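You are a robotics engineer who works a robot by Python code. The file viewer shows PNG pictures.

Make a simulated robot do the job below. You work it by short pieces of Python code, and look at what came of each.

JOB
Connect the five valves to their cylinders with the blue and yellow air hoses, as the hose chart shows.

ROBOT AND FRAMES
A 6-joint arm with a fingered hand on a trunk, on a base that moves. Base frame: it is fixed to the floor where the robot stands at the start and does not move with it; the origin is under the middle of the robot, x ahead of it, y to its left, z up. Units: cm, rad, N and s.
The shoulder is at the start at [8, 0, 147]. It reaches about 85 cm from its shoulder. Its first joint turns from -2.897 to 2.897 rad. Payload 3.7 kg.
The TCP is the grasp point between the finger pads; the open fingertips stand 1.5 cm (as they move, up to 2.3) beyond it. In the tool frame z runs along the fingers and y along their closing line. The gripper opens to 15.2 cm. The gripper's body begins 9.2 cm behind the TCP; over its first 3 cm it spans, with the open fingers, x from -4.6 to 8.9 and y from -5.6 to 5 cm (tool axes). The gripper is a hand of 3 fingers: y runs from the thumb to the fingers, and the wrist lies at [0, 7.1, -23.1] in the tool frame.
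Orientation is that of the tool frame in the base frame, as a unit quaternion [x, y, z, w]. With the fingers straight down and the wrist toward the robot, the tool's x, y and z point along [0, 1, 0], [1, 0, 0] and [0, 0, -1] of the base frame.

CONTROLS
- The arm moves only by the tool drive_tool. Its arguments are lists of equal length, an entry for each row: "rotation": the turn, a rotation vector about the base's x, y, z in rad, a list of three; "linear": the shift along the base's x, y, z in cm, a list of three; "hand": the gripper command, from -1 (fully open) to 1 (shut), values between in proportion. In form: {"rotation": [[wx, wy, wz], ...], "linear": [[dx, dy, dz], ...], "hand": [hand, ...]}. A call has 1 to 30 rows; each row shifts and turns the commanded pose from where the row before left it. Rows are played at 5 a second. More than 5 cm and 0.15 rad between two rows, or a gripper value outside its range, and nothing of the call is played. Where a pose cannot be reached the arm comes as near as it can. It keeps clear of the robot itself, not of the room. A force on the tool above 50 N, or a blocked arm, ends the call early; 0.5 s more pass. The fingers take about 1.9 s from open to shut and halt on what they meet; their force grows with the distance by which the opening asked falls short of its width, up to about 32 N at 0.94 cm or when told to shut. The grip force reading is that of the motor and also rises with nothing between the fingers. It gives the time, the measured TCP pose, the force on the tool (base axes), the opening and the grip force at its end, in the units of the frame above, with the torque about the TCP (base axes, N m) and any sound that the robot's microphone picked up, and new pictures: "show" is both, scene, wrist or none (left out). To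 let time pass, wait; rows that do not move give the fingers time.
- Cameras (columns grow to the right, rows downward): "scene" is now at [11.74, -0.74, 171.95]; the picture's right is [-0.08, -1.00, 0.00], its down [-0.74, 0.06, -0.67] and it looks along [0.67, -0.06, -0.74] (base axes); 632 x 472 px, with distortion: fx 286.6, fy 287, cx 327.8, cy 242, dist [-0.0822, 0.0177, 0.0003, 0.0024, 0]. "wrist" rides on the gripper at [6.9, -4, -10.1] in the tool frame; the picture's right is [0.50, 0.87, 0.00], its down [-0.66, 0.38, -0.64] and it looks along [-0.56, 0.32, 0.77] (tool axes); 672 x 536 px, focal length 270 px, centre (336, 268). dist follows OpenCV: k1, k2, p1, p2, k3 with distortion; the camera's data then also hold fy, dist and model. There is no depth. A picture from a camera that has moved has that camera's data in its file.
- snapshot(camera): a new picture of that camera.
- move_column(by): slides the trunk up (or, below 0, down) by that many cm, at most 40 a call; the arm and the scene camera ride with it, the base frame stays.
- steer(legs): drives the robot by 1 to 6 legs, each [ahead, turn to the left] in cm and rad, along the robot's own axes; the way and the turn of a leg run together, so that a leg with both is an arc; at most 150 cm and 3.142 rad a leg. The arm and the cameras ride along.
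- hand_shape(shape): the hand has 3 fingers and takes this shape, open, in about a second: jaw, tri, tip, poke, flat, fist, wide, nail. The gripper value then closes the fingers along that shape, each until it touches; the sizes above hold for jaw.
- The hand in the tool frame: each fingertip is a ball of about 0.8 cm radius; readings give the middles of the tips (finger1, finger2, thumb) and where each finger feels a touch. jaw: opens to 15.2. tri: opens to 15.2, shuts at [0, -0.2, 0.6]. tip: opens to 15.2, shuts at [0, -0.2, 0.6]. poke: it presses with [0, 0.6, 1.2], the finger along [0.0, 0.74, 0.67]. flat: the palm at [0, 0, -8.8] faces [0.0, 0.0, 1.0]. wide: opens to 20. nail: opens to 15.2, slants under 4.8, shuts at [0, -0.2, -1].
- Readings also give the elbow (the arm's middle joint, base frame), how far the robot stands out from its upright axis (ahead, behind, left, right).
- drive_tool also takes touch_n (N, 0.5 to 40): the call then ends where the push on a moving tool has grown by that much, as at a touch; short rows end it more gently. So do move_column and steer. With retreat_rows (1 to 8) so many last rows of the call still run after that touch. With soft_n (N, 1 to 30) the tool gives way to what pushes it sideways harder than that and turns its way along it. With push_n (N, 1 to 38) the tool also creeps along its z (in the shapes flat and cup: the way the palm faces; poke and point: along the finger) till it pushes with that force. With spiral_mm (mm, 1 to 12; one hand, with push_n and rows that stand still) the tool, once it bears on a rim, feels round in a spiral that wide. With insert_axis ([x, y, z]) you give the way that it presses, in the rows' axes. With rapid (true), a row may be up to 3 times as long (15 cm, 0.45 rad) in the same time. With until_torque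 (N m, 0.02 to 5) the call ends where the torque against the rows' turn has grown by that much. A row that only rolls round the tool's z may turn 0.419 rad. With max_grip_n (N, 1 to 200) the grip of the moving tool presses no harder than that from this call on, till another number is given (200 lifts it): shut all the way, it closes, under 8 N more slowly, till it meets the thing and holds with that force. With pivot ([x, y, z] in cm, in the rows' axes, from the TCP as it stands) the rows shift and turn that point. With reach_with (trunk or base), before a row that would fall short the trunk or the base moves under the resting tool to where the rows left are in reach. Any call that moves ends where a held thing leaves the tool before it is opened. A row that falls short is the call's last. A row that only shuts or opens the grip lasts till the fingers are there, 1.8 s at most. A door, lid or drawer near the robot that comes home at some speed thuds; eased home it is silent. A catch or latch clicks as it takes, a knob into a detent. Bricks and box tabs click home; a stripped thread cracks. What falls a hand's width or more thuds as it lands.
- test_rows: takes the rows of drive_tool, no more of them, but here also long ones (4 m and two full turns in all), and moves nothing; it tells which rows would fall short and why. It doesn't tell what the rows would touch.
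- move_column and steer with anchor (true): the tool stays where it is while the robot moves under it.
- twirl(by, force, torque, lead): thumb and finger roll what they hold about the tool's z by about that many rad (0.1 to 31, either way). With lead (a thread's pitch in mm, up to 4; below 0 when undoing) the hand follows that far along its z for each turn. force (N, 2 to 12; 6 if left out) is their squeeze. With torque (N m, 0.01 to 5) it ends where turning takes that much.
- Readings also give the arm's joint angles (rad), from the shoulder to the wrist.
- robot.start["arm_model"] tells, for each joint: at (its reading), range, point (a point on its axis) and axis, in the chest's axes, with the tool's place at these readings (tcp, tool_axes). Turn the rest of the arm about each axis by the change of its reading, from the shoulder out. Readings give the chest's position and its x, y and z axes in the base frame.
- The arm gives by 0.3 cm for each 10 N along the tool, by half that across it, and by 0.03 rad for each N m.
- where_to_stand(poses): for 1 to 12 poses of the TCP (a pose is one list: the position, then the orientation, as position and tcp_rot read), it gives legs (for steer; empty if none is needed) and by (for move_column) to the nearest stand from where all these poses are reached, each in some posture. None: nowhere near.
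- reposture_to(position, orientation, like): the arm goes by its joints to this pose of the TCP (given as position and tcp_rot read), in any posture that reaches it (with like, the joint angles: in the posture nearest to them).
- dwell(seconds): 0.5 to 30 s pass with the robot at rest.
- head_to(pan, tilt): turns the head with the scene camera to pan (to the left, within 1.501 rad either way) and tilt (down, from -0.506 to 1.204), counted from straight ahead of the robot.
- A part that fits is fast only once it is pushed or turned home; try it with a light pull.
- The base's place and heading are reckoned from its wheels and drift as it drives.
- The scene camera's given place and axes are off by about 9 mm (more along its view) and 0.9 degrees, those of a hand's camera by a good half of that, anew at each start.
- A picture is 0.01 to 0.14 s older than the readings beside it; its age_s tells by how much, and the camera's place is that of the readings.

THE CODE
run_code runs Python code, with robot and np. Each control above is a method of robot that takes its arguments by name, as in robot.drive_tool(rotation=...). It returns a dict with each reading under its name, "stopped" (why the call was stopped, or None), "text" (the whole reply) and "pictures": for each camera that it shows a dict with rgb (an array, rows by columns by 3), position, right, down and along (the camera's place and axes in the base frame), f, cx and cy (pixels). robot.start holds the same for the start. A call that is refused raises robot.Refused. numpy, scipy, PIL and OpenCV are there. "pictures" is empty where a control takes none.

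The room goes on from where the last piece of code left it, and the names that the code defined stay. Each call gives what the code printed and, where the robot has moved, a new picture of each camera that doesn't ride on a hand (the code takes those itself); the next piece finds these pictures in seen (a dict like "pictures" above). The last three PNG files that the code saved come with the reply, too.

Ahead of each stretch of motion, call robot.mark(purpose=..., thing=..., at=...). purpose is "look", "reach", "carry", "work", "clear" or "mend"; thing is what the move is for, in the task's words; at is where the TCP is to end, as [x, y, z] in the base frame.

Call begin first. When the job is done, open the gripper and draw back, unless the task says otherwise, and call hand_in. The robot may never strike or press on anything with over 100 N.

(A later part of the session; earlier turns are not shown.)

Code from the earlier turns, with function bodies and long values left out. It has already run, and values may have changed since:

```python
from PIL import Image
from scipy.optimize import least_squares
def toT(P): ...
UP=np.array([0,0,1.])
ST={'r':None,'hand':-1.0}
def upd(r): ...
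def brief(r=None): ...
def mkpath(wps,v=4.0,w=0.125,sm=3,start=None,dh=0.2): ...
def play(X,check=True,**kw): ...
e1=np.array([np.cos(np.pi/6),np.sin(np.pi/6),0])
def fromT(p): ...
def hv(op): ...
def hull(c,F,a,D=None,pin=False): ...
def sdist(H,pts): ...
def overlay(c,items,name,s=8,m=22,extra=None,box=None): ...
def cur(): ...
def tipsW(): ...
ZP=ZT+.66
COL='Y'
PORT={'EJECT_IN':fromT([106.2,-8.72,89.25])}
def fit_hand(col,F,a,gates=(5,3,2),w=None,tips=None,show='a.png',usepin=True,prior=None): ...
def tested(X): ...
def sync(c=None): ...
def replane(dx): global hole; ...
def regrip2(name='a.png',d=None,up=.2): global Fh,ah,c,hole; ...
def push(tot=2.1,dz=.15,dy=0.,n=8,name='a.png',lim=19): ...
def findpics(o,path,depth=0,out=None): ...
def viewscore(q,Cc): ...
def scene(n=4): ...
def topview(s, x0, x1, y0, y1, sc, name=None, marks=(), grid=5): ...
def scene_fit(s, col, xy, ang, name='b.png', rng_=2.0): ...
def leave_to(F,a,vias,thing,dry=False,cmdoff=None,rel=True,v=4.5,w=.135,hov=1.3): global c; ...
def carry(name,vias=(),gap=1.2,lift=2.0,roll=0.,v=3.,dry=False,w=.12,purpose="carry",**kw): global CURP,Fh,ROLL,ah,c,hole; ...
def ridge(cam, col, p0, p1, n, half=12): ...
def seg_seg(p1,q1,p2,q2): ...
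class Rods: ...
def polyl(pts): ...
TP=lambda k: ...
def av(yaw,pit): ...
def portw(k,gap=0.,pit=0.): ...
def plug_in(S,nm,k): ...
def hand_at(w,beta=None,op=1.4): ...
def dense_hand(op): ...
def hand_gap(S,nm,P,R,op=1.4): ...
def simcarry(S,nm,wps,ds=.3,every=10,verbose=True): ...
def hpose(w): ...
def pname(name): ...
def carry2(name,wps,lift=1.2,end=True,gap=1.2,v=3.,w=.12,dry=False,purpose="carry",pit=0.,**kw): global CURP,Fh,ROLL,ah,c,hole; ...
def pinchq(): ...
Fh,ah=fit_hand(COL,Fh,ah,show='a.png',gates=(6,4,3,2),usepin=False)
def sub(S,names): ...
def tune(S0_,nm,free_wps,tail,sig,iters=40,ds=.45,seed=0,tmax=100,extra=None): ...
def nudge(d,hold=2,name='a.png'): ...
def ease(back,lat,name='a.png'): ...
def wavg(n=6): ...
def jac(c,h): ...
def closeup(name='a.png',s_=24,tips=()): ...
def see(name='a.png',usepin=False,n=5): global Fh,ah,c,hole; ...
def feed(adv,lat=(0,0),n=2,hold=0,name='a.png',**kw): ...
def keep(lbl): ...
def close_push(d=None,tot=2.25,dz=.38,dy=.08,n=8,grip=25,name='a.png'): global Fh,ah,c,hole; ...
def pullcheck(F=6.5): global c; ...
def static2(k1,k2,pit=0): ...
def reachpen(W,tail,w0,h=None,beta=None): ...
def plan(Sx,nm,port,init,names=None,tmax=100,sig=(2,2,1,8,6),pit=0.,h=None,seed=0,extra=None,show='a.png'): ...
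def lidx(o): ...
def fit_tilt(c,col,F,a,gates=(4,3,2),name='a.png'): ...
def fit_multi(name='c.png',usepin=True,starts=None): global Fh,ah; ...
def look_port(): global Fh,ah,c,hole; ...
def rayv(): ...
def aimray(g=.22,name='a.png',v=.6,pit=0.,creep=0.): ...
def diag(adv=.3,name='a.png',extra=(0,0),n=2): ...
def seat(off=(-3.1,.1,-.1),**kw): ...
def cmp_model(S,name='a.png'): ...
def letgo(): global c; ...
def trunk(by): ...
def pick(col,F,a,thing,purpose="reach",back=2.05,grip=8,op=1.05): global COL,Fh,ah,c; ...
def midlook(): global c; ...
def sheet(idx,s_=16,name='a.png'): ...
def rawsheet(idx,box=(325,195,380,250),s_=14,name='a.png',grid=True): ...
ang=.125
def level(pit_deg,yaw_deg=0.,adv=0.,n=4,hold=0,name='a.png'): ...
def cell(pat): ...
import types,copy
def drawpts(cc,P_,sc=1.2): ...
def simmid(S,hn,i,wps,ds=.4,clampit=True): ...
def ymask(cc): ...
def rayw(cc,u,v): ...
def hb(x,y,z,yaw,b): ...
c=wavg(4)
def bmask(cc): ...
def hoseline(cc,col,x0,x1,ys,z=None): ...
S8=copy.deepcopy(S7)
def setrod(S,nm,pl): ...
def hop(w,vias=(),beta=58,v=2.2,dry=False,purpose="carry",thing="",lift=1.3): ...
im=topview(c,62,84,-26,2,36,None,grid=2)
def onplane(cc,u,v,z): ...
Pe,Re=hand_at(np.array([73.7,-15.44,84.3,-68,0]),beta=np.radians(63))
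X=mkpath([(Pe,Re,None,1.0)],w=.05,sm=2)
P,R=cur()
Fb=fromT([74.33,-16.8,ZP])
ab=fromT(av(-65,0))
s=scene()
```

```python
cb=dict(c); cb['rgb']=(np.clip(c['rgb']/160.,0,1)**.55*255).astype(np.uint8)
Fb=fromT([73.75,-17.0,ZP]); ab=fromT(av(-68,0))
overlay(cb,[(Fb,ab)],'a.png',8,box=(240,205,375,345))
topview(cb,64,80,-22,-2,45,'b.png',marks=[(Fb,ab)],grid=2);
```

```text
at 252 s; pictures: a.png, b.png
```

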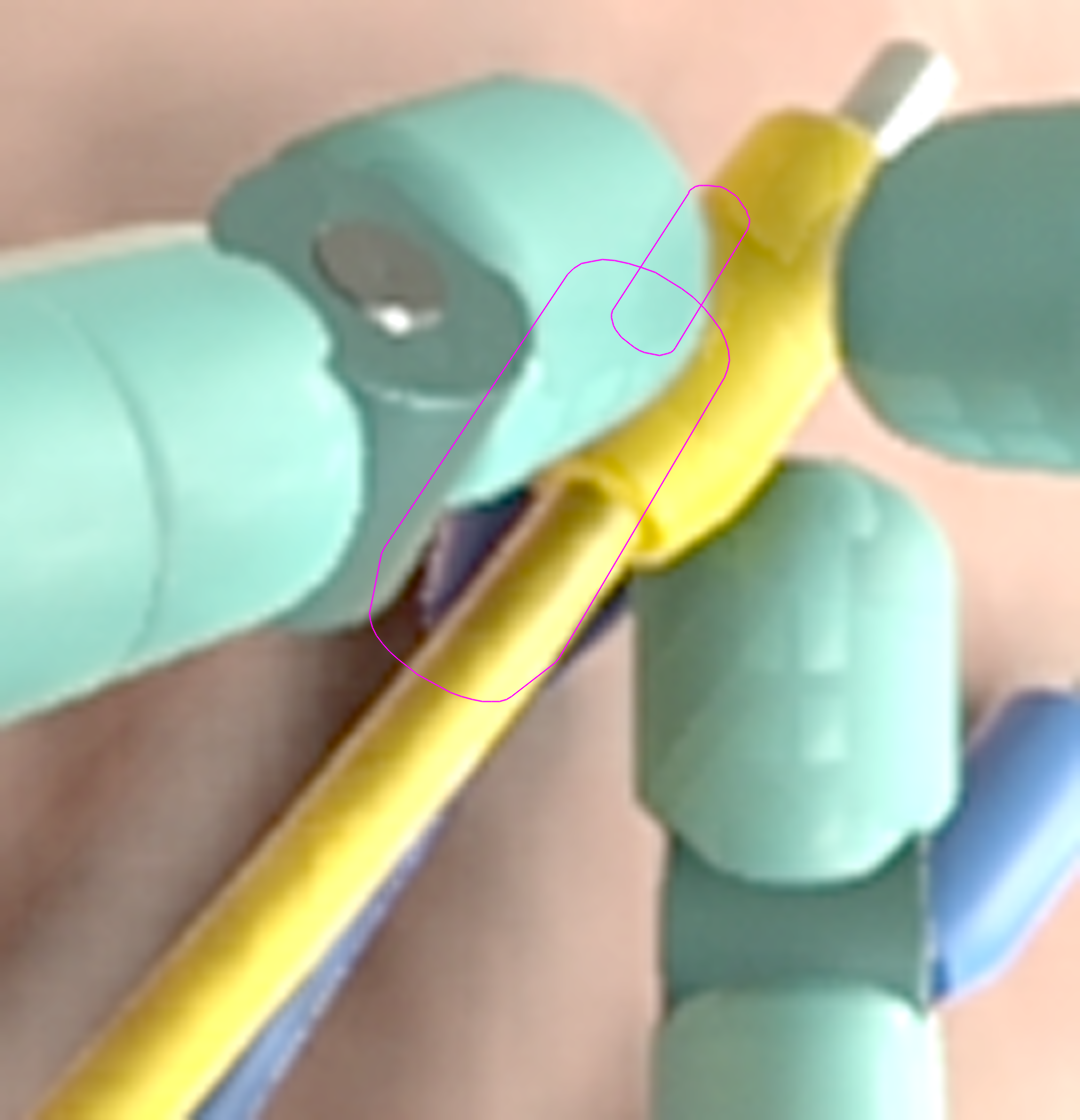

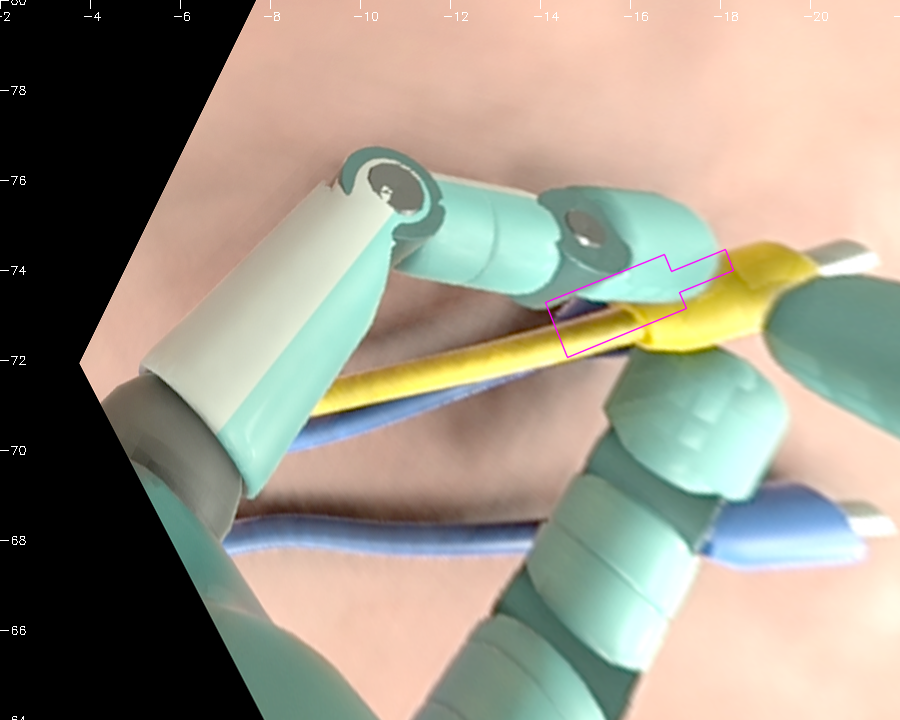

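```python
def fit_pts(cc,pts,F0,yaw0,ys=4.):
    def res(v):
        F_=fromT([v[0],v[1],ZP]); a_=fromT(av(v[2],0)); return np.r_[sdist(hull(cc,F_,a_)[1],np.array(pts)),(v[2]-yaw0)/ys,(v[:2]-F0)/1.]
    v=least_squares(res,np.r_[F0,yaw0]).x; return fromT([v[0],v[1],ZP]),fromT(av(v[2],0))
pp=(np.array([(423,615),(428,570),(441,522),(552,686),(590,650),(628,612)])+.5)/8-.5+[240,205]
Fb,ab=fit_pts(c,pp,np.array([73.6,-17.4]),-69); print(toT(Fb),ang(toT(ab)))
overlay(cb,[(Fb,ab)],'a.png',8,box=(240,205,375,345))
G=P+R@(Fh-2.25*ah); print('pinch',toT(G),'lateral to support',(Fb-G)@np.cross(UP,ab),'behind its front',(Fb-G)@ab)
```

```text
[ 73.59 -17.43  82.56] [-68.99   0.  ]
pinch [ 73.63 -15.4   84.  ] lateral to support -0.7670096266775692 behind its front 1.8761088519945253
at 252 s; pictures: a.png
```

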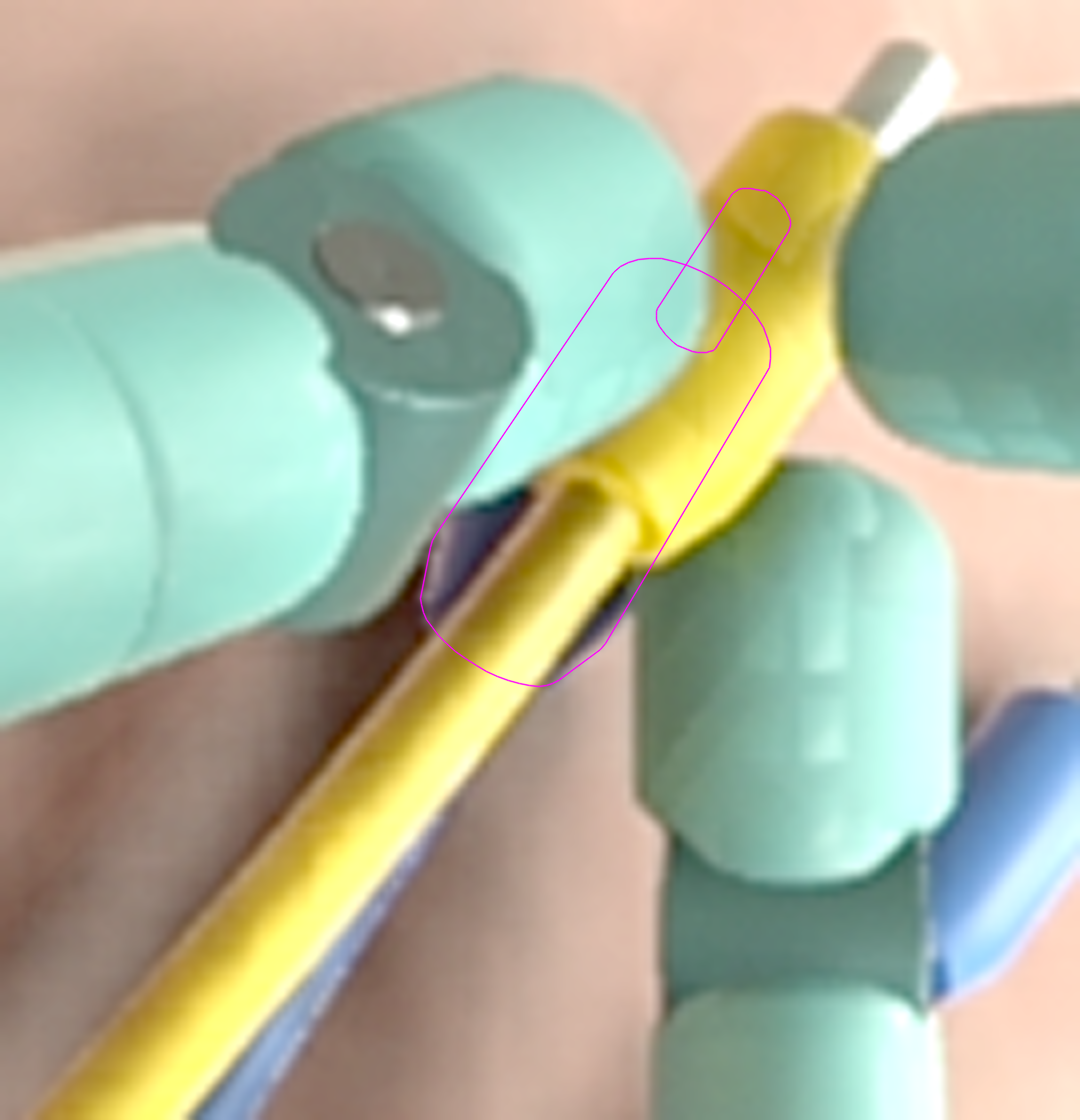

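```python
d=-.77*np.cross(UP,ab)+.2*ab
lin=[(d*.25+.35*UP).tolist(),(d*.75).tolist(),(-.25*UP).tolist(),(-.25*UP).tolist()]
r=upd(robot.drive_tool(rotation=[[0,0,0]]*4,linear=lin,hand=[ST['hand']]*4)); brief(); c=wavg(4)
Fh,ah=fit_hand(COL,Fh,ah,show=None,prior=.2); P,R=cur(); pinchq()
cb=dict(c); cb['rgb']=(np.clip(c['rgb']/160.,0,1)**.55*255).astype(np.uint8)
overlay(cb,[(Fb,ab),(P+R@Fh,R@ah)],'a.png',8,box=(240,205,375,345))
G=P+R@(Fh-2.25*ah); print('pinch',toT(G),'lateral to support',(Fb-G)@np.cross(UP,ab),'behind its front',(Fb-G)@ab,toT(tipsW()))
```

```text
t 253.6 stop None P [67.45, -32.0, 85.1] F [0.1, 1.0, 4.2] w 1.8 ff 6.6 q [1.326, -0.161, 0.0, 1.384, 0.948, -0.874, 0.058] chest z 145.25
   fingertips [[0.94, 0.56, 0.27], [-1.35, 0.81, 0.52], [0.07, -1.54, 0.51]]
   touch [None, [-1.04, 0.19, 0.43], [-0.37, -1.0, 0.6]]
   joints allow a turn about the tool's z of [1.571, -4.014]
inhand F [0.16 0.24 2.55] a [0.39 0.28 0.88] beta 61.6 lat -3.0 d [1.82 1.37 1.38] back [1.61 2.2  2.33] n 41 25 rms 0.36
d23 2.75 offset(touch) -0.07 offset(fit) -0.09 top 1.09 False
pinch [ 73.07 -15.86  84.14] lateral to support -0.07240575195540673 behind its front 1.6502342365786486 [[ 73.29 -16.43  85.97]
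 [ 71.79 -16.35  84.2 ]
 [ 74.34 -15.34  84.25]]
at 254 s; pictures: scene, a.png
```

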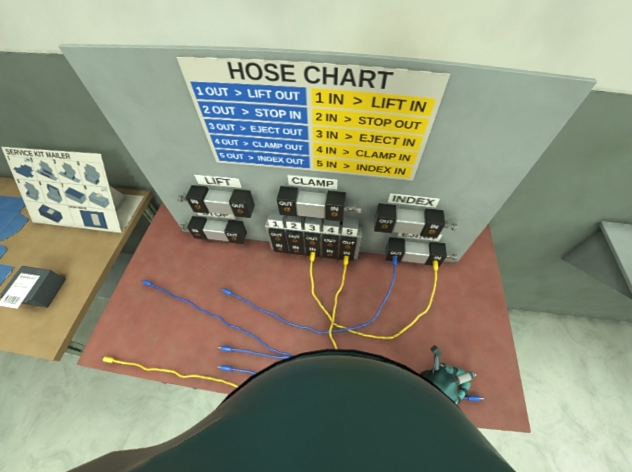

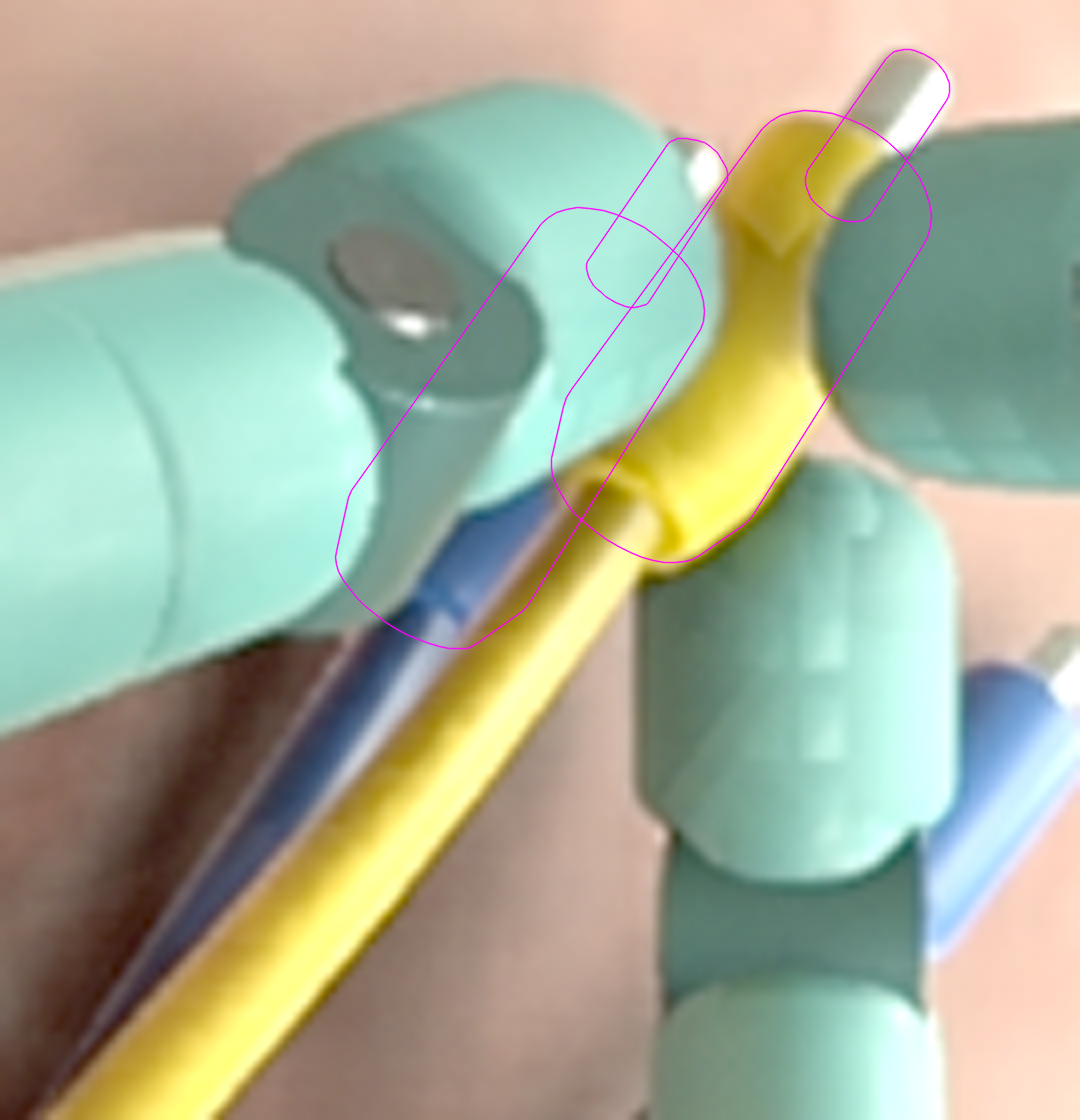

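```python
lin=[[0,0,-.1],[0,0,-.3],[0,0,0]]
r=upd(robot.drive_tool(rotation=[[0,0,0]]*3,linear=lin,hand=[hv(1.9)]*3)); ST['hand']=hv(1.9); brief(); c=wavg(4)
Fh,ah=fit_hand(COL,Fh+.4*e1,ah,gates=(8,5,3,2),show=None,prior=.5); P,R=cur(); pinchq()
cb=dict(c); cb['rgb']=(np.clip(c['rgb']/160.,0,1)**.55*255).astype(np.uint8)
overlay(cb,[(Fb,ab),(P+R@Fh,R@ah)],'a.png',8,box=(255,195,390,335))
G=P+R@(Fh-2.25*ah); print('pinch',toT(G),ang(toT(R@ah)),toT(tipsW()))
```

```text
t 254.6 stop None P [67.42, -31.96, 84.6] F [-0.4, 0.3, 2.4] w 1.96 ff 0.1 q [1.33, -0.154, 0.0, 1.358, 0.96, -0.867, 0.037] chest z 145.24
   fingertips [[1.04, 0.42, 0.32], [-1.42, 0.84, 0.49], [-0.01, -1.54, 0.54]]
   touch [[0.42, 0.21, 0.55], [-0.73, 0.28, 0.42], [-0.06, -0.79, 0.55]]
   joints allow a turn about the tool's z of [1.571, -4.014]
inhand F [0.42 0.54 2.6 ] a [0.34 0.28 0.9 ] beta 64.3 lat -4.5 d [1.44 1.43 1.43] back [1.87 2.42 2.58] n 41 24 rms 0.31
d23 2.77 offset(touch) 0.31 offset(fit) 0.38 top 1.12 True
pinch [ 73.03 -16.07  84.01] [-72.55  -1.77] [[ 73.41 -16.4   85.42]
 [ 71.65 -16.31  83.64]
 [ 74.24 -15.33  83.64]]
at 255 s; pictures: scene, a.png
```

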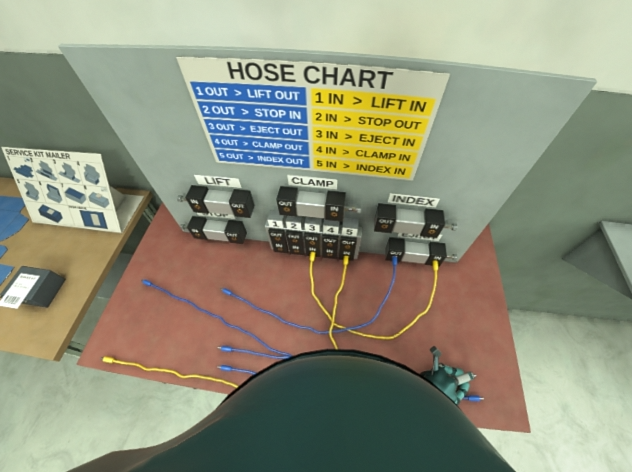

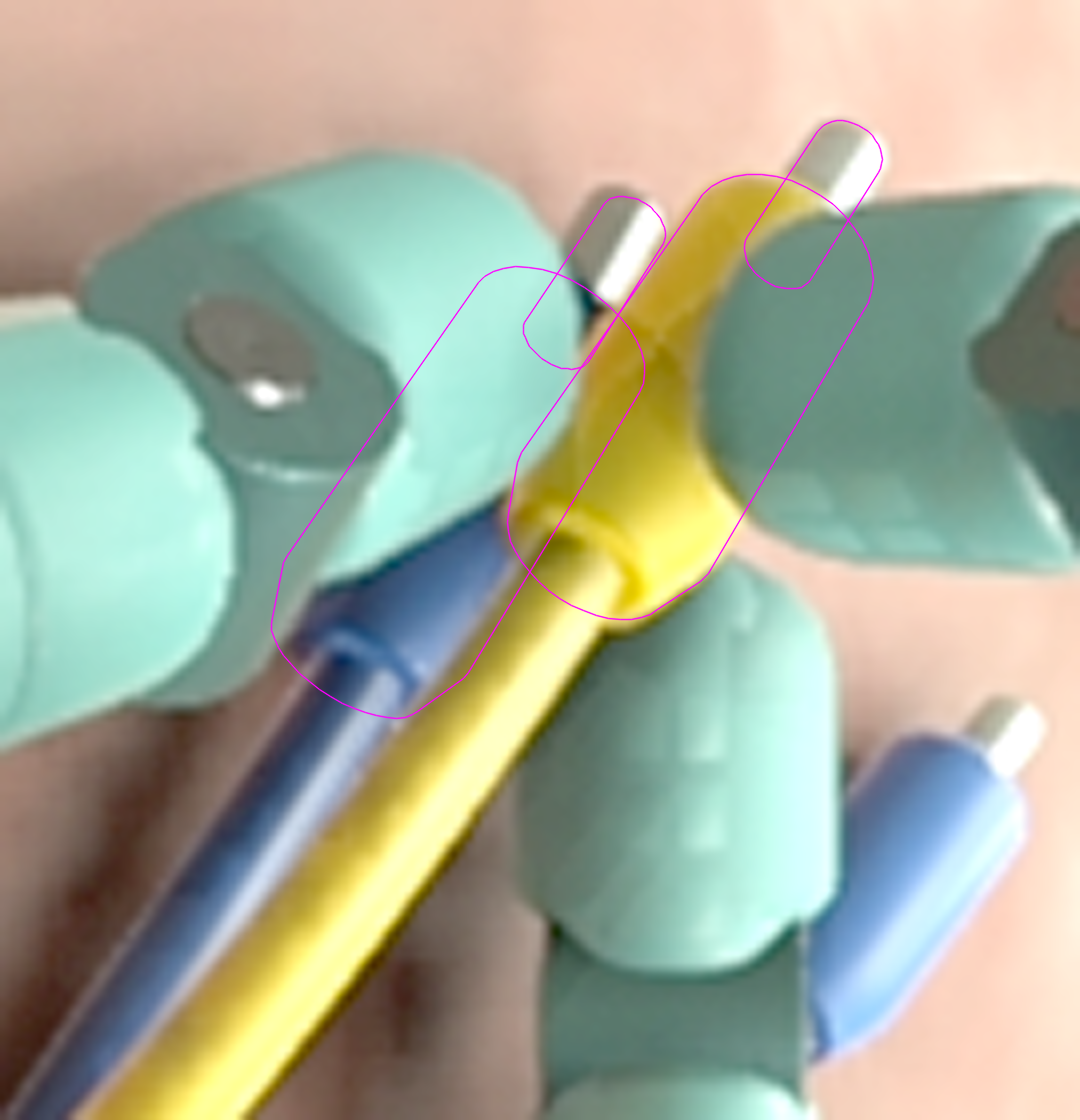

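```python
aw=R@ah; aw=aw-UP*aw[2]; aw/=np.linalg.norm(aw)
lin=[[0,0,0],(.2*aw+.04*UP).tolist(),(.15*aw).tolist(),[0,0,0],[0,0,0],[0,0,0]]
r=upd(robot.drive_tool(rotation=[[0,0,0]]*6,linear=lin,hand=[hv(2.4)]*4+[1.,1.],max_grip_n=14)); ST['hand']=1.; brief(); c=wavg(4)
Fh,ah=fit_hand(COL,Fh-.35*ah,ah,gates=(8,5,3,2),show=None,prior=.5); P,R=cur(); pinchq(); keep('tripod')
cb=dict(c); cb['rgb']=(np.clip(c['rgb']/160.,0,1)**.55*255).astype(np.uint8)
overlay(cb,[(P+R@Fh,R@ah)],'a.png',8,box=(255,195,390,335))
G=P+R@(Fh-2.25*ah); print('pinch',toT(G),ang(toT(R@ah)),toT(tipsW()))
```

```text
t 256.8 stop None P [67.5, -32.38, 84.65] F [0.3, -0.2, 0.7] w 1.08 ff 9.7 q [1.33, -0.145, 0.0, 1.349, 0.958, -0.867, 0.038] chest z 145.35
   mean force [0.18, -0.2, 0.27]
   fingertips [[1.01, 0.57, 0.57], [-1.2, 0.69, 0.64], [0.0, -1.31, 0.59]]
   touch [[0.58, 0.32, 0.74], [-0.78, 0.4, 0.47], [-0.13, -0.76, 0.44]]
   joints allow a turn about the tool's z of [1.571, -4.014]
inhand F [0.34 0.41 2.22] a [0.27 0.23 0.93] beta 69.4 lat -3.8 d [1.21 1.27 1.29] back [1.32 1.82 2.01] n 44 15 rms 0.42
d23 2.33 offset(touch) 0.23 offset(fit) 0.53 top 1.16 True
pinch [ 73.   -16.05  84.26] [-71.86  -6.9 ] [[ 73.45 -17.03  85.34]
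 [ 72.03 -16.75  83.67]
 [ 74.18 -15.85  83.72]]
at 257 s; pictures: scene, a.png
```

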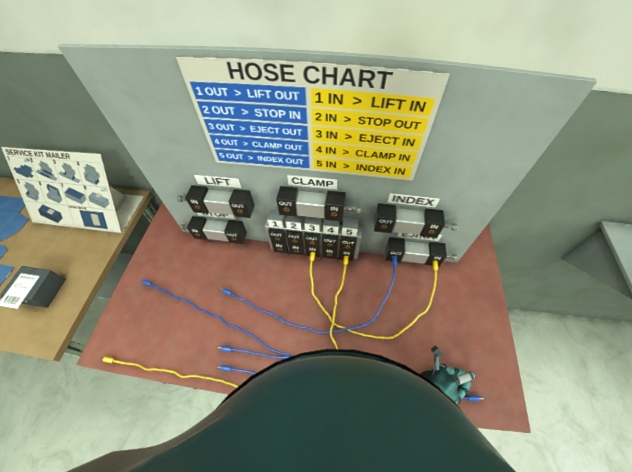

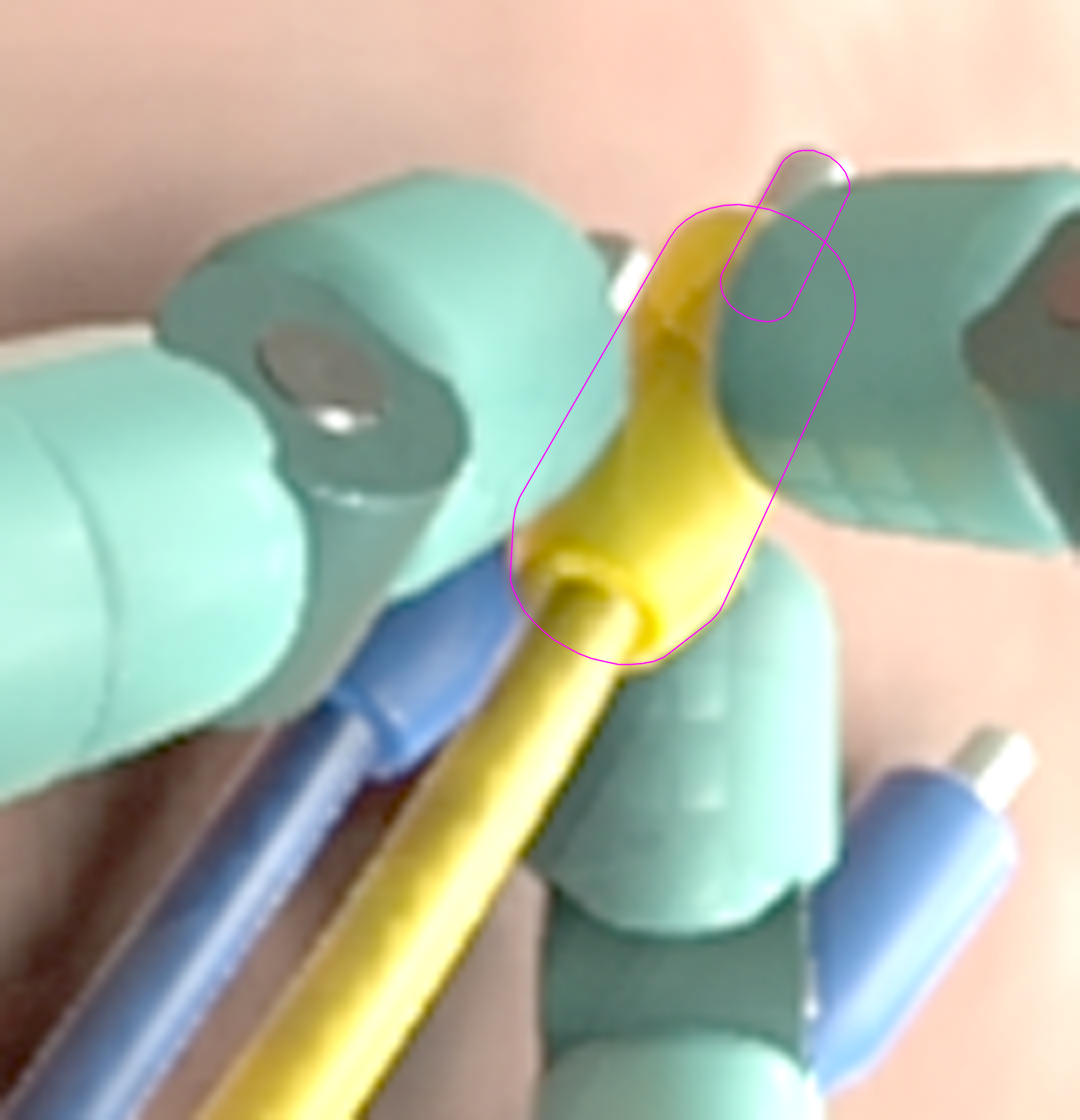

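```python
PORT['INDEX_IN']=fromT([106.34,-2.8,104.72]); PORT['INDEX_OUT']=fromT([106.42,10.15,104.72])
S9=copy.deepcopy(S8); F_,a_=S9.pose('Y2R'); w0=np.r_[F_-2*a_,ang(a_)]
simcarry(S9,'Y2R',[tuple(w0+[0,0,1.5,0,5]),(77,-14,84.6,-68,6),(73.95,-12.7,84.4,-70,3),(73,-16,84.1,-70,-3)],verbose=False)
W=[(77,-16,88.5,-62,0),(87,-13,98,-35,10),(97.5,-4.5,103.5,-6,5)]
S_=copy.deepcopy(S9); o=simcarry(S_,'Y2R',[(73,-16,85.6,-70,-3)]+W+[portw('INDEX_IN',3,1),portw('INDEX_IN',0,0)],every=12); plug_in(S_,'Y2R','INDEX_IN'); S_.draw('a.png',o[:,:3]); S10=S_
carry2('INDEX_IN',W+[portw('INDEX_IN',3,1)],lift=1.5,v=3.5,dry=True)
```

```text
x    y    z  yaw pit | axial left up  Mnose Myaw gap_mm
[[ 73 -16  84 -70  -3  -6  -5 -31 175 -10   7]
 [ 75 -16  87 -66  -2  -5  -7 -31 194   6  31]
 [ 78 -16  89 -60   1  -4  -7 -32 207   8  55]
 [ 80 -15  92 -53   3  -6  -7 -32 220   5  63]
 [ 83 -14  94 -46   6  -7  -7 -33 236  -3  66]
 [ 85 -14  96 -40   8 -10  -6 -35 266 -12  70]
 [ 88 -12  98 -33  10 -10  -6 -36 279  -8  72]
 [ 90 -10 100 -26   8 -10  -8 -35 284  10  73]
 [ 93  -8 101 -18   7 -10  -8 -35 288  15  74]
 [ 96  -6 102 -11   6 -11  -7 -35 293  11  75]
 [ 98  -4 104  -4   4 -11  -6 -36 304   1  77]
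 [101  -3 105   0   1 -10  -5 -37 321   1  78]
 [103  -3 105   0   0 -10  -6 -38 323  10  78]]
[[  1.32  -0.14   1.33   0.97  -0.86   0.03   0.    73.05 -16.07  84.37  27.32   0.94]
 [  1.32  -0.15   1.37   0.95  -0.87   0.06   0.    73.05 -16.07  85.04  27.32   1.6 ]
 [  1.32  -0.16   1.42   0.97  -0.92   0.02   0.    74.34 -15.96  86.87  26.83   3.42]
 [  1.31  -0.14   1.45   1.05  -1.04  -0.13   0.    78.22 -15.3   90.15  25.42   6.23]
 [  1.28  -0.09   1.5    1.08  -1.21  -0.21   0.    82.66 -14.03  94.34  21.91  10.03]
 [  1.21  -0.02   1.54   1.09  -1.38  -0.23   0.    87.16 -12.17  98.21  17.45  13.71]
 [  1.11   0.06   1.57   1.07  -1.54  -0.18   0.    91.77  -8.8  100.91  12.9   16.54]
 [  0.99   0.17   1.55   1.05  -1.69  -0.11   0.    96.43  -5.15 103.33   8.18  19.16]
 [  0.88   0.29   1.49   1.02  -1.77  -0.04   0.   100.27  -2.95 104.83   4.3   20.93]
 [  0.85   0.32   1.46   1.01  -1.77  -0.01   0.   101.58  -2.74 105.04   2.98  21.22]
 [  0.85   0.32   1.46   1.01  -1.77  -0.01   0.   101.58  -2.74 105.04   2.98  21.22]]
at 257 s; pictures: a.png
```

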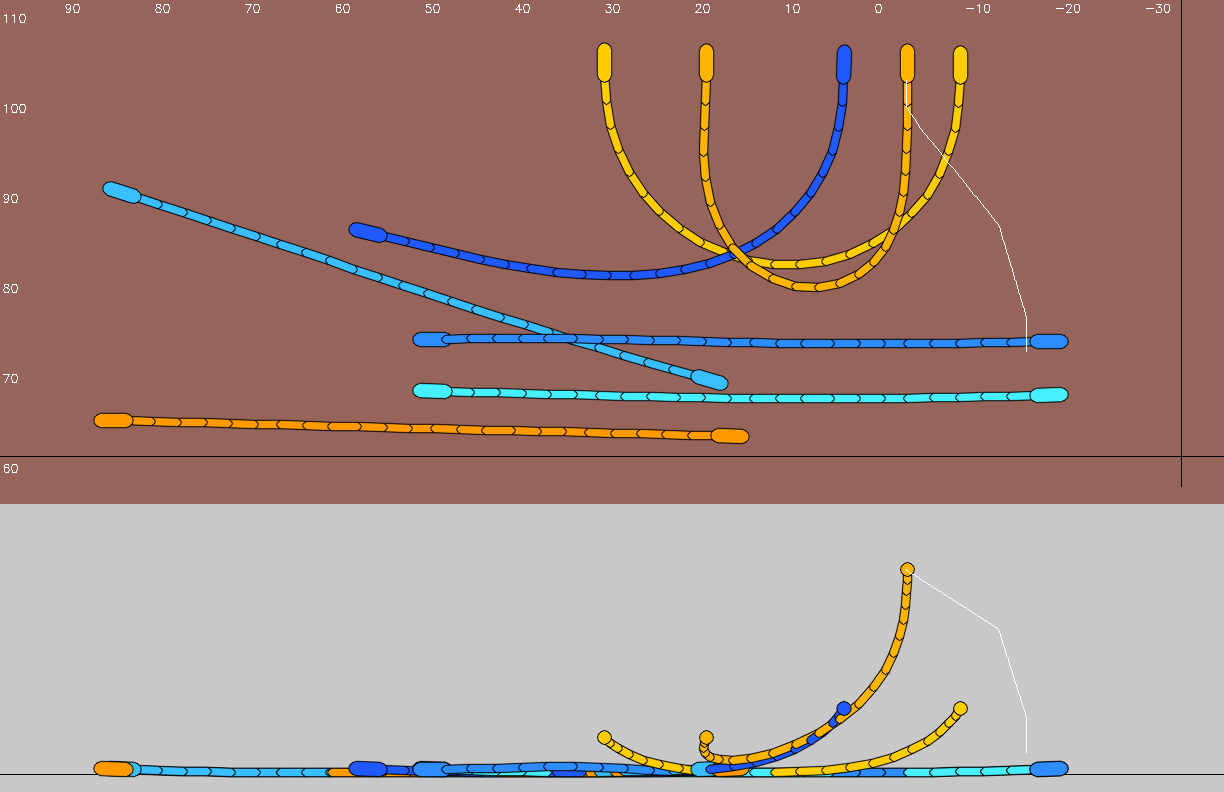

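```python
carry2('INDEX_IN',W+[portw('INDEX_IN',3.5,1)],lift=1.5,v=3.5,gap=1.4)
```

```text
t 260.9 stop None P [98.01, -25.85, 105.37] F [0.2, 0.6, -0.4] w 1.0 ff 9.5 q [0.864, 0.314, 0.0, 1.487, 1.014, -1.785, -0.007] chest z 145.35
   fingertips [[0.96, 0.65, 0.51], [-1.2, 0.69, 0.64], [0.0, -1.31, 0.59]]
   touch [[0.56, 0.27, 0.8], [-0.82, 0.36, 0.57], [-0.11, -0.7, 0.52]]
   joints allow a turn about the tool's z of [2.967, -2.793]
inhand F [0.35 0.36 2.27] a [0.27 0.21 0.94] beta 70.4 lat -2.7 d [1.22 1.28 1.28] back [1.43 1.88 2.02] n 55 14 rms 0.26
hole [106.34  -2.74 104.76] tip-hole [-1.53  0.04  0.25] axis [ 1.    0.01 -0.01]
d23 2.33 offset(touch) 0.2 offset(fit) 0.54 top 1.16 True
at 261 s; pictures: scene, a.png
```

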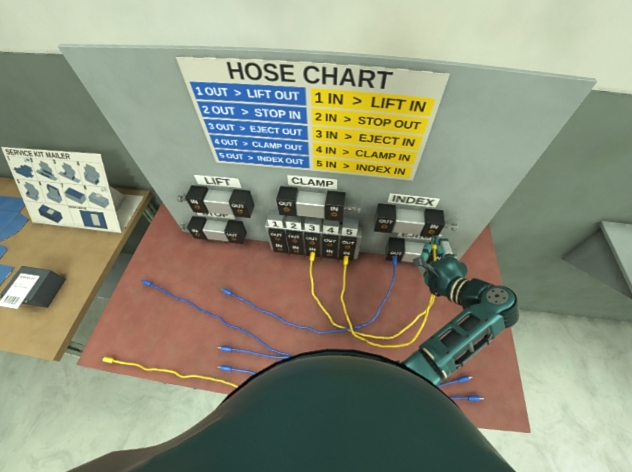

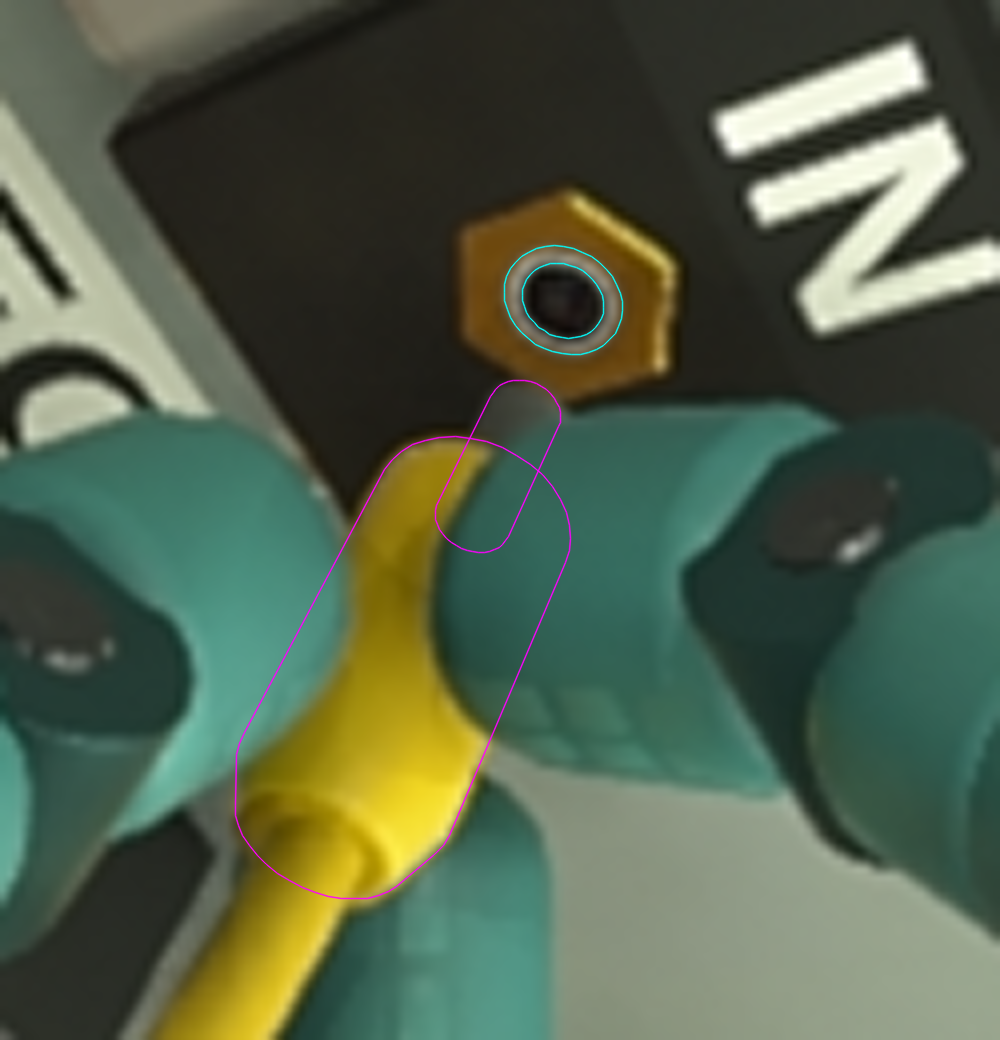

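```python
aimray(.25)
```

```text
t 262.0 stop None P [99.52, -25.87, 105.09] F [-0.7, 0.9, -0.6] w 0.99 ff 9.6 q [0.833, 0.323, 0.0, 1.457, 1.005, -1.726, -0.009] chest z 145.35
   fingertips [[0.96, 0.65, 0.51], [-1.2, 0.69, 0.64], [0.0, -1.31, 0.59]]
   touch [[0.52, 0.3, 0.84], [-0.81, 0.43, 0.65], [-0.08, -0.66, 0.55]]
   joints allow a turn about the tool's z of [2.967, -2.967]
inhand F [0.33 0.37 2.27] a [0.26 0.21 0.94] beta 70.9 lat -3.1 d [1.22 1.28 1.29] back [1.44 1.87 2.03] n 53 0 rms 0.24
t 262.0 hole [106.34  -2.74 104.78] px [357.91 216.42] tip-hole [-0.08  0.13 -0.07] px [-2.52 -0.82] axis [ 1.   -0.01 -0.01] F [-0.89  0.72 -0.6 ]
d23 2.33 offset(touch) 0.22 offset(fit) 0.54 top 1.16 True
at 262 s; pictures: scene, a.png
```

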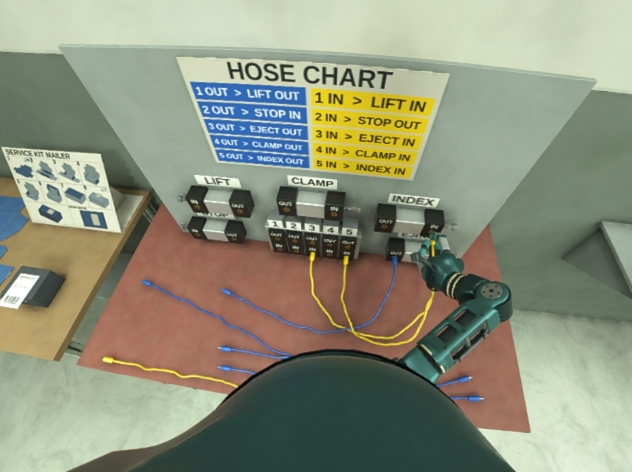

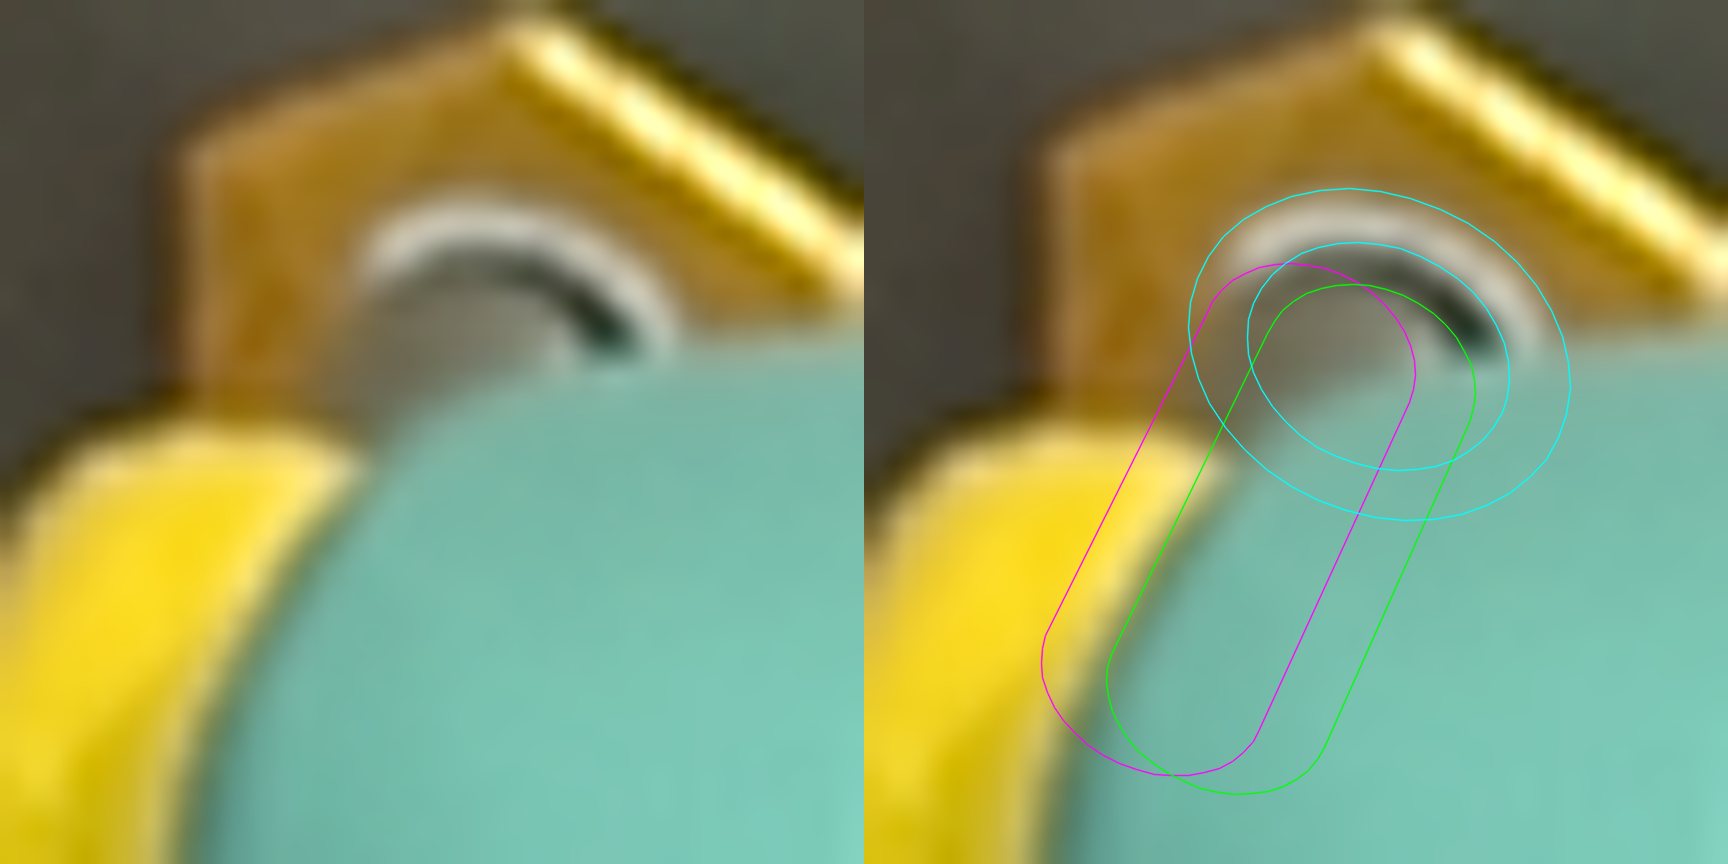

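```python
feed(.12,(-.11,.06)); keep('feed')
```

```text
t 262.9 stop None P [99.43, -25.91, 105.2] F [-0.6, 1.1, 1.0] w 1.02 ff 9.9 q [0.833, 0.328, 0.0, 1.452, 1.005, -1.726, -0.009] chest z 145.35
   fingertips [[0.96, 0.65, 0.51], [-1.2, 0.69, 0.64], [0.0, -1.31, 0.59]]
   touch [[0.54, 0.32, 0.81], [-0.82, 0.45, 0.58], [-0.14, -0.71, 0.5]]
   joints allow a turn about the tool's z of [2.967, -2.967]
inhand F [0.33 0.36 2.28] a [0.25 0.2  0.95] beta 71.5 lat -3.0 d [1.22 1.29 1.29] back [1.46 1.87 2.02] n 54 0 rms 0.21
t 262.9 hole [106.34  -2.76 104.78] px [355.27 216.28] tip-hole [-0.03  0.07  0.02] px [-0.33 -0.8 ] axis [ 1.   -0.01 -0.02] F [-0.83  0.93  1.  ]
d23 2.33 offset(touch) 0.21 offset(fit) 0.55 top 1.16 True
at 263 s; pictures: scene, a.png
```

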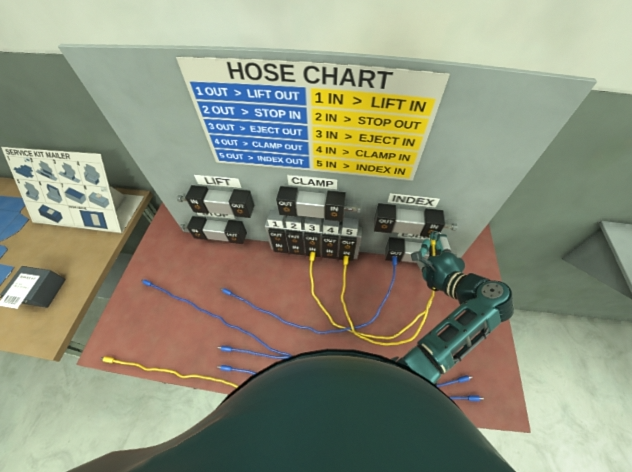

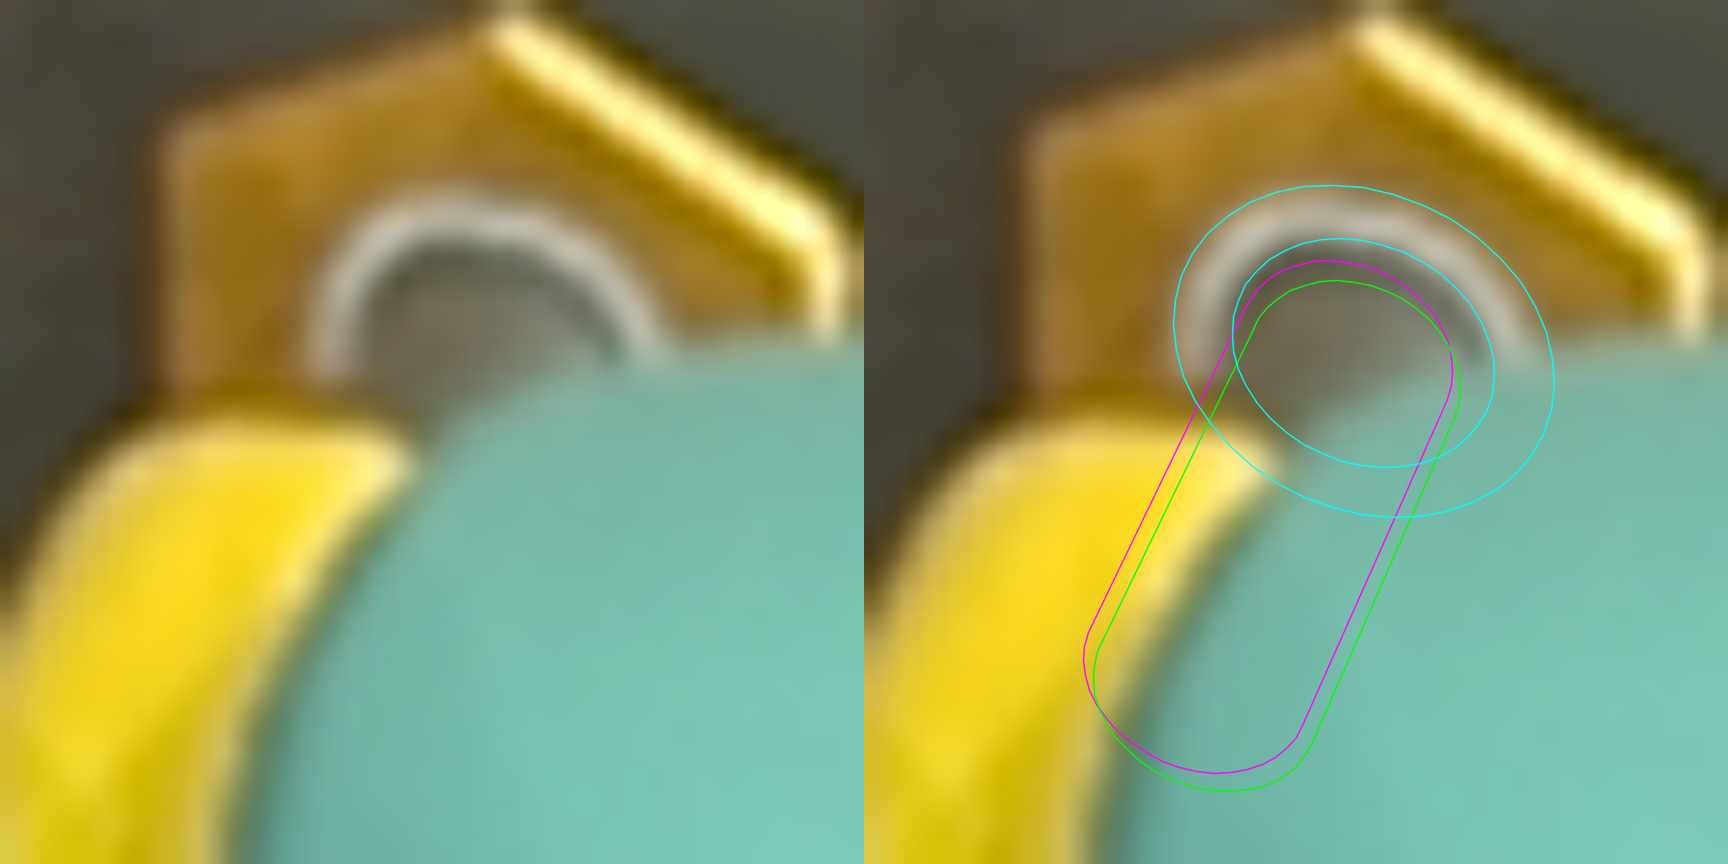

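```python
feed(.6,(-.02,0),n=3); keep('in')
```

```text
t 264.1 stop None P [99.85, -26.17, 105.24] F [-4.3, 1.0, 0.0] w 1.1 ff 13.6 q [0.826, 0.339, 0.0, 1.436, 1.004, -1.717, -0.009] chest z 145.29
   fingertips [[0.96, 0.65, 0.51], [-1.2, 0.69, 0.64], [-0.06, -1.27, 0.53]]
   touch [[0.59, 0.3, 0.77], [-0.81, 0.43, 0.46], [-0.05, -0.66, 0.48]]
   joints allow a turn about the tool's z of [2.967, -2.967]
inhand F [0.3  0.33 2.26] a [0.26 0.18 0.95] beta 71.6 lat -1.6 d [1.25 1.25 1.25] back [1.43 1.86 2.03] n 51 0 rms 0.23
t 264.1 hole [106.34  -2.76 104.88] px [353.07 218.55] tip-hole [ 0.32  0.   -0.05] px [ 0.84 -3.21] axis [ 1.    0.01 -0.02] F [-4.41 -0.01  0.  ]
d23 2.27 offset(touch) 0.28 offset(fit) 0.53 top 1.16 True
at 264 s; pictures: scene, a.png
```

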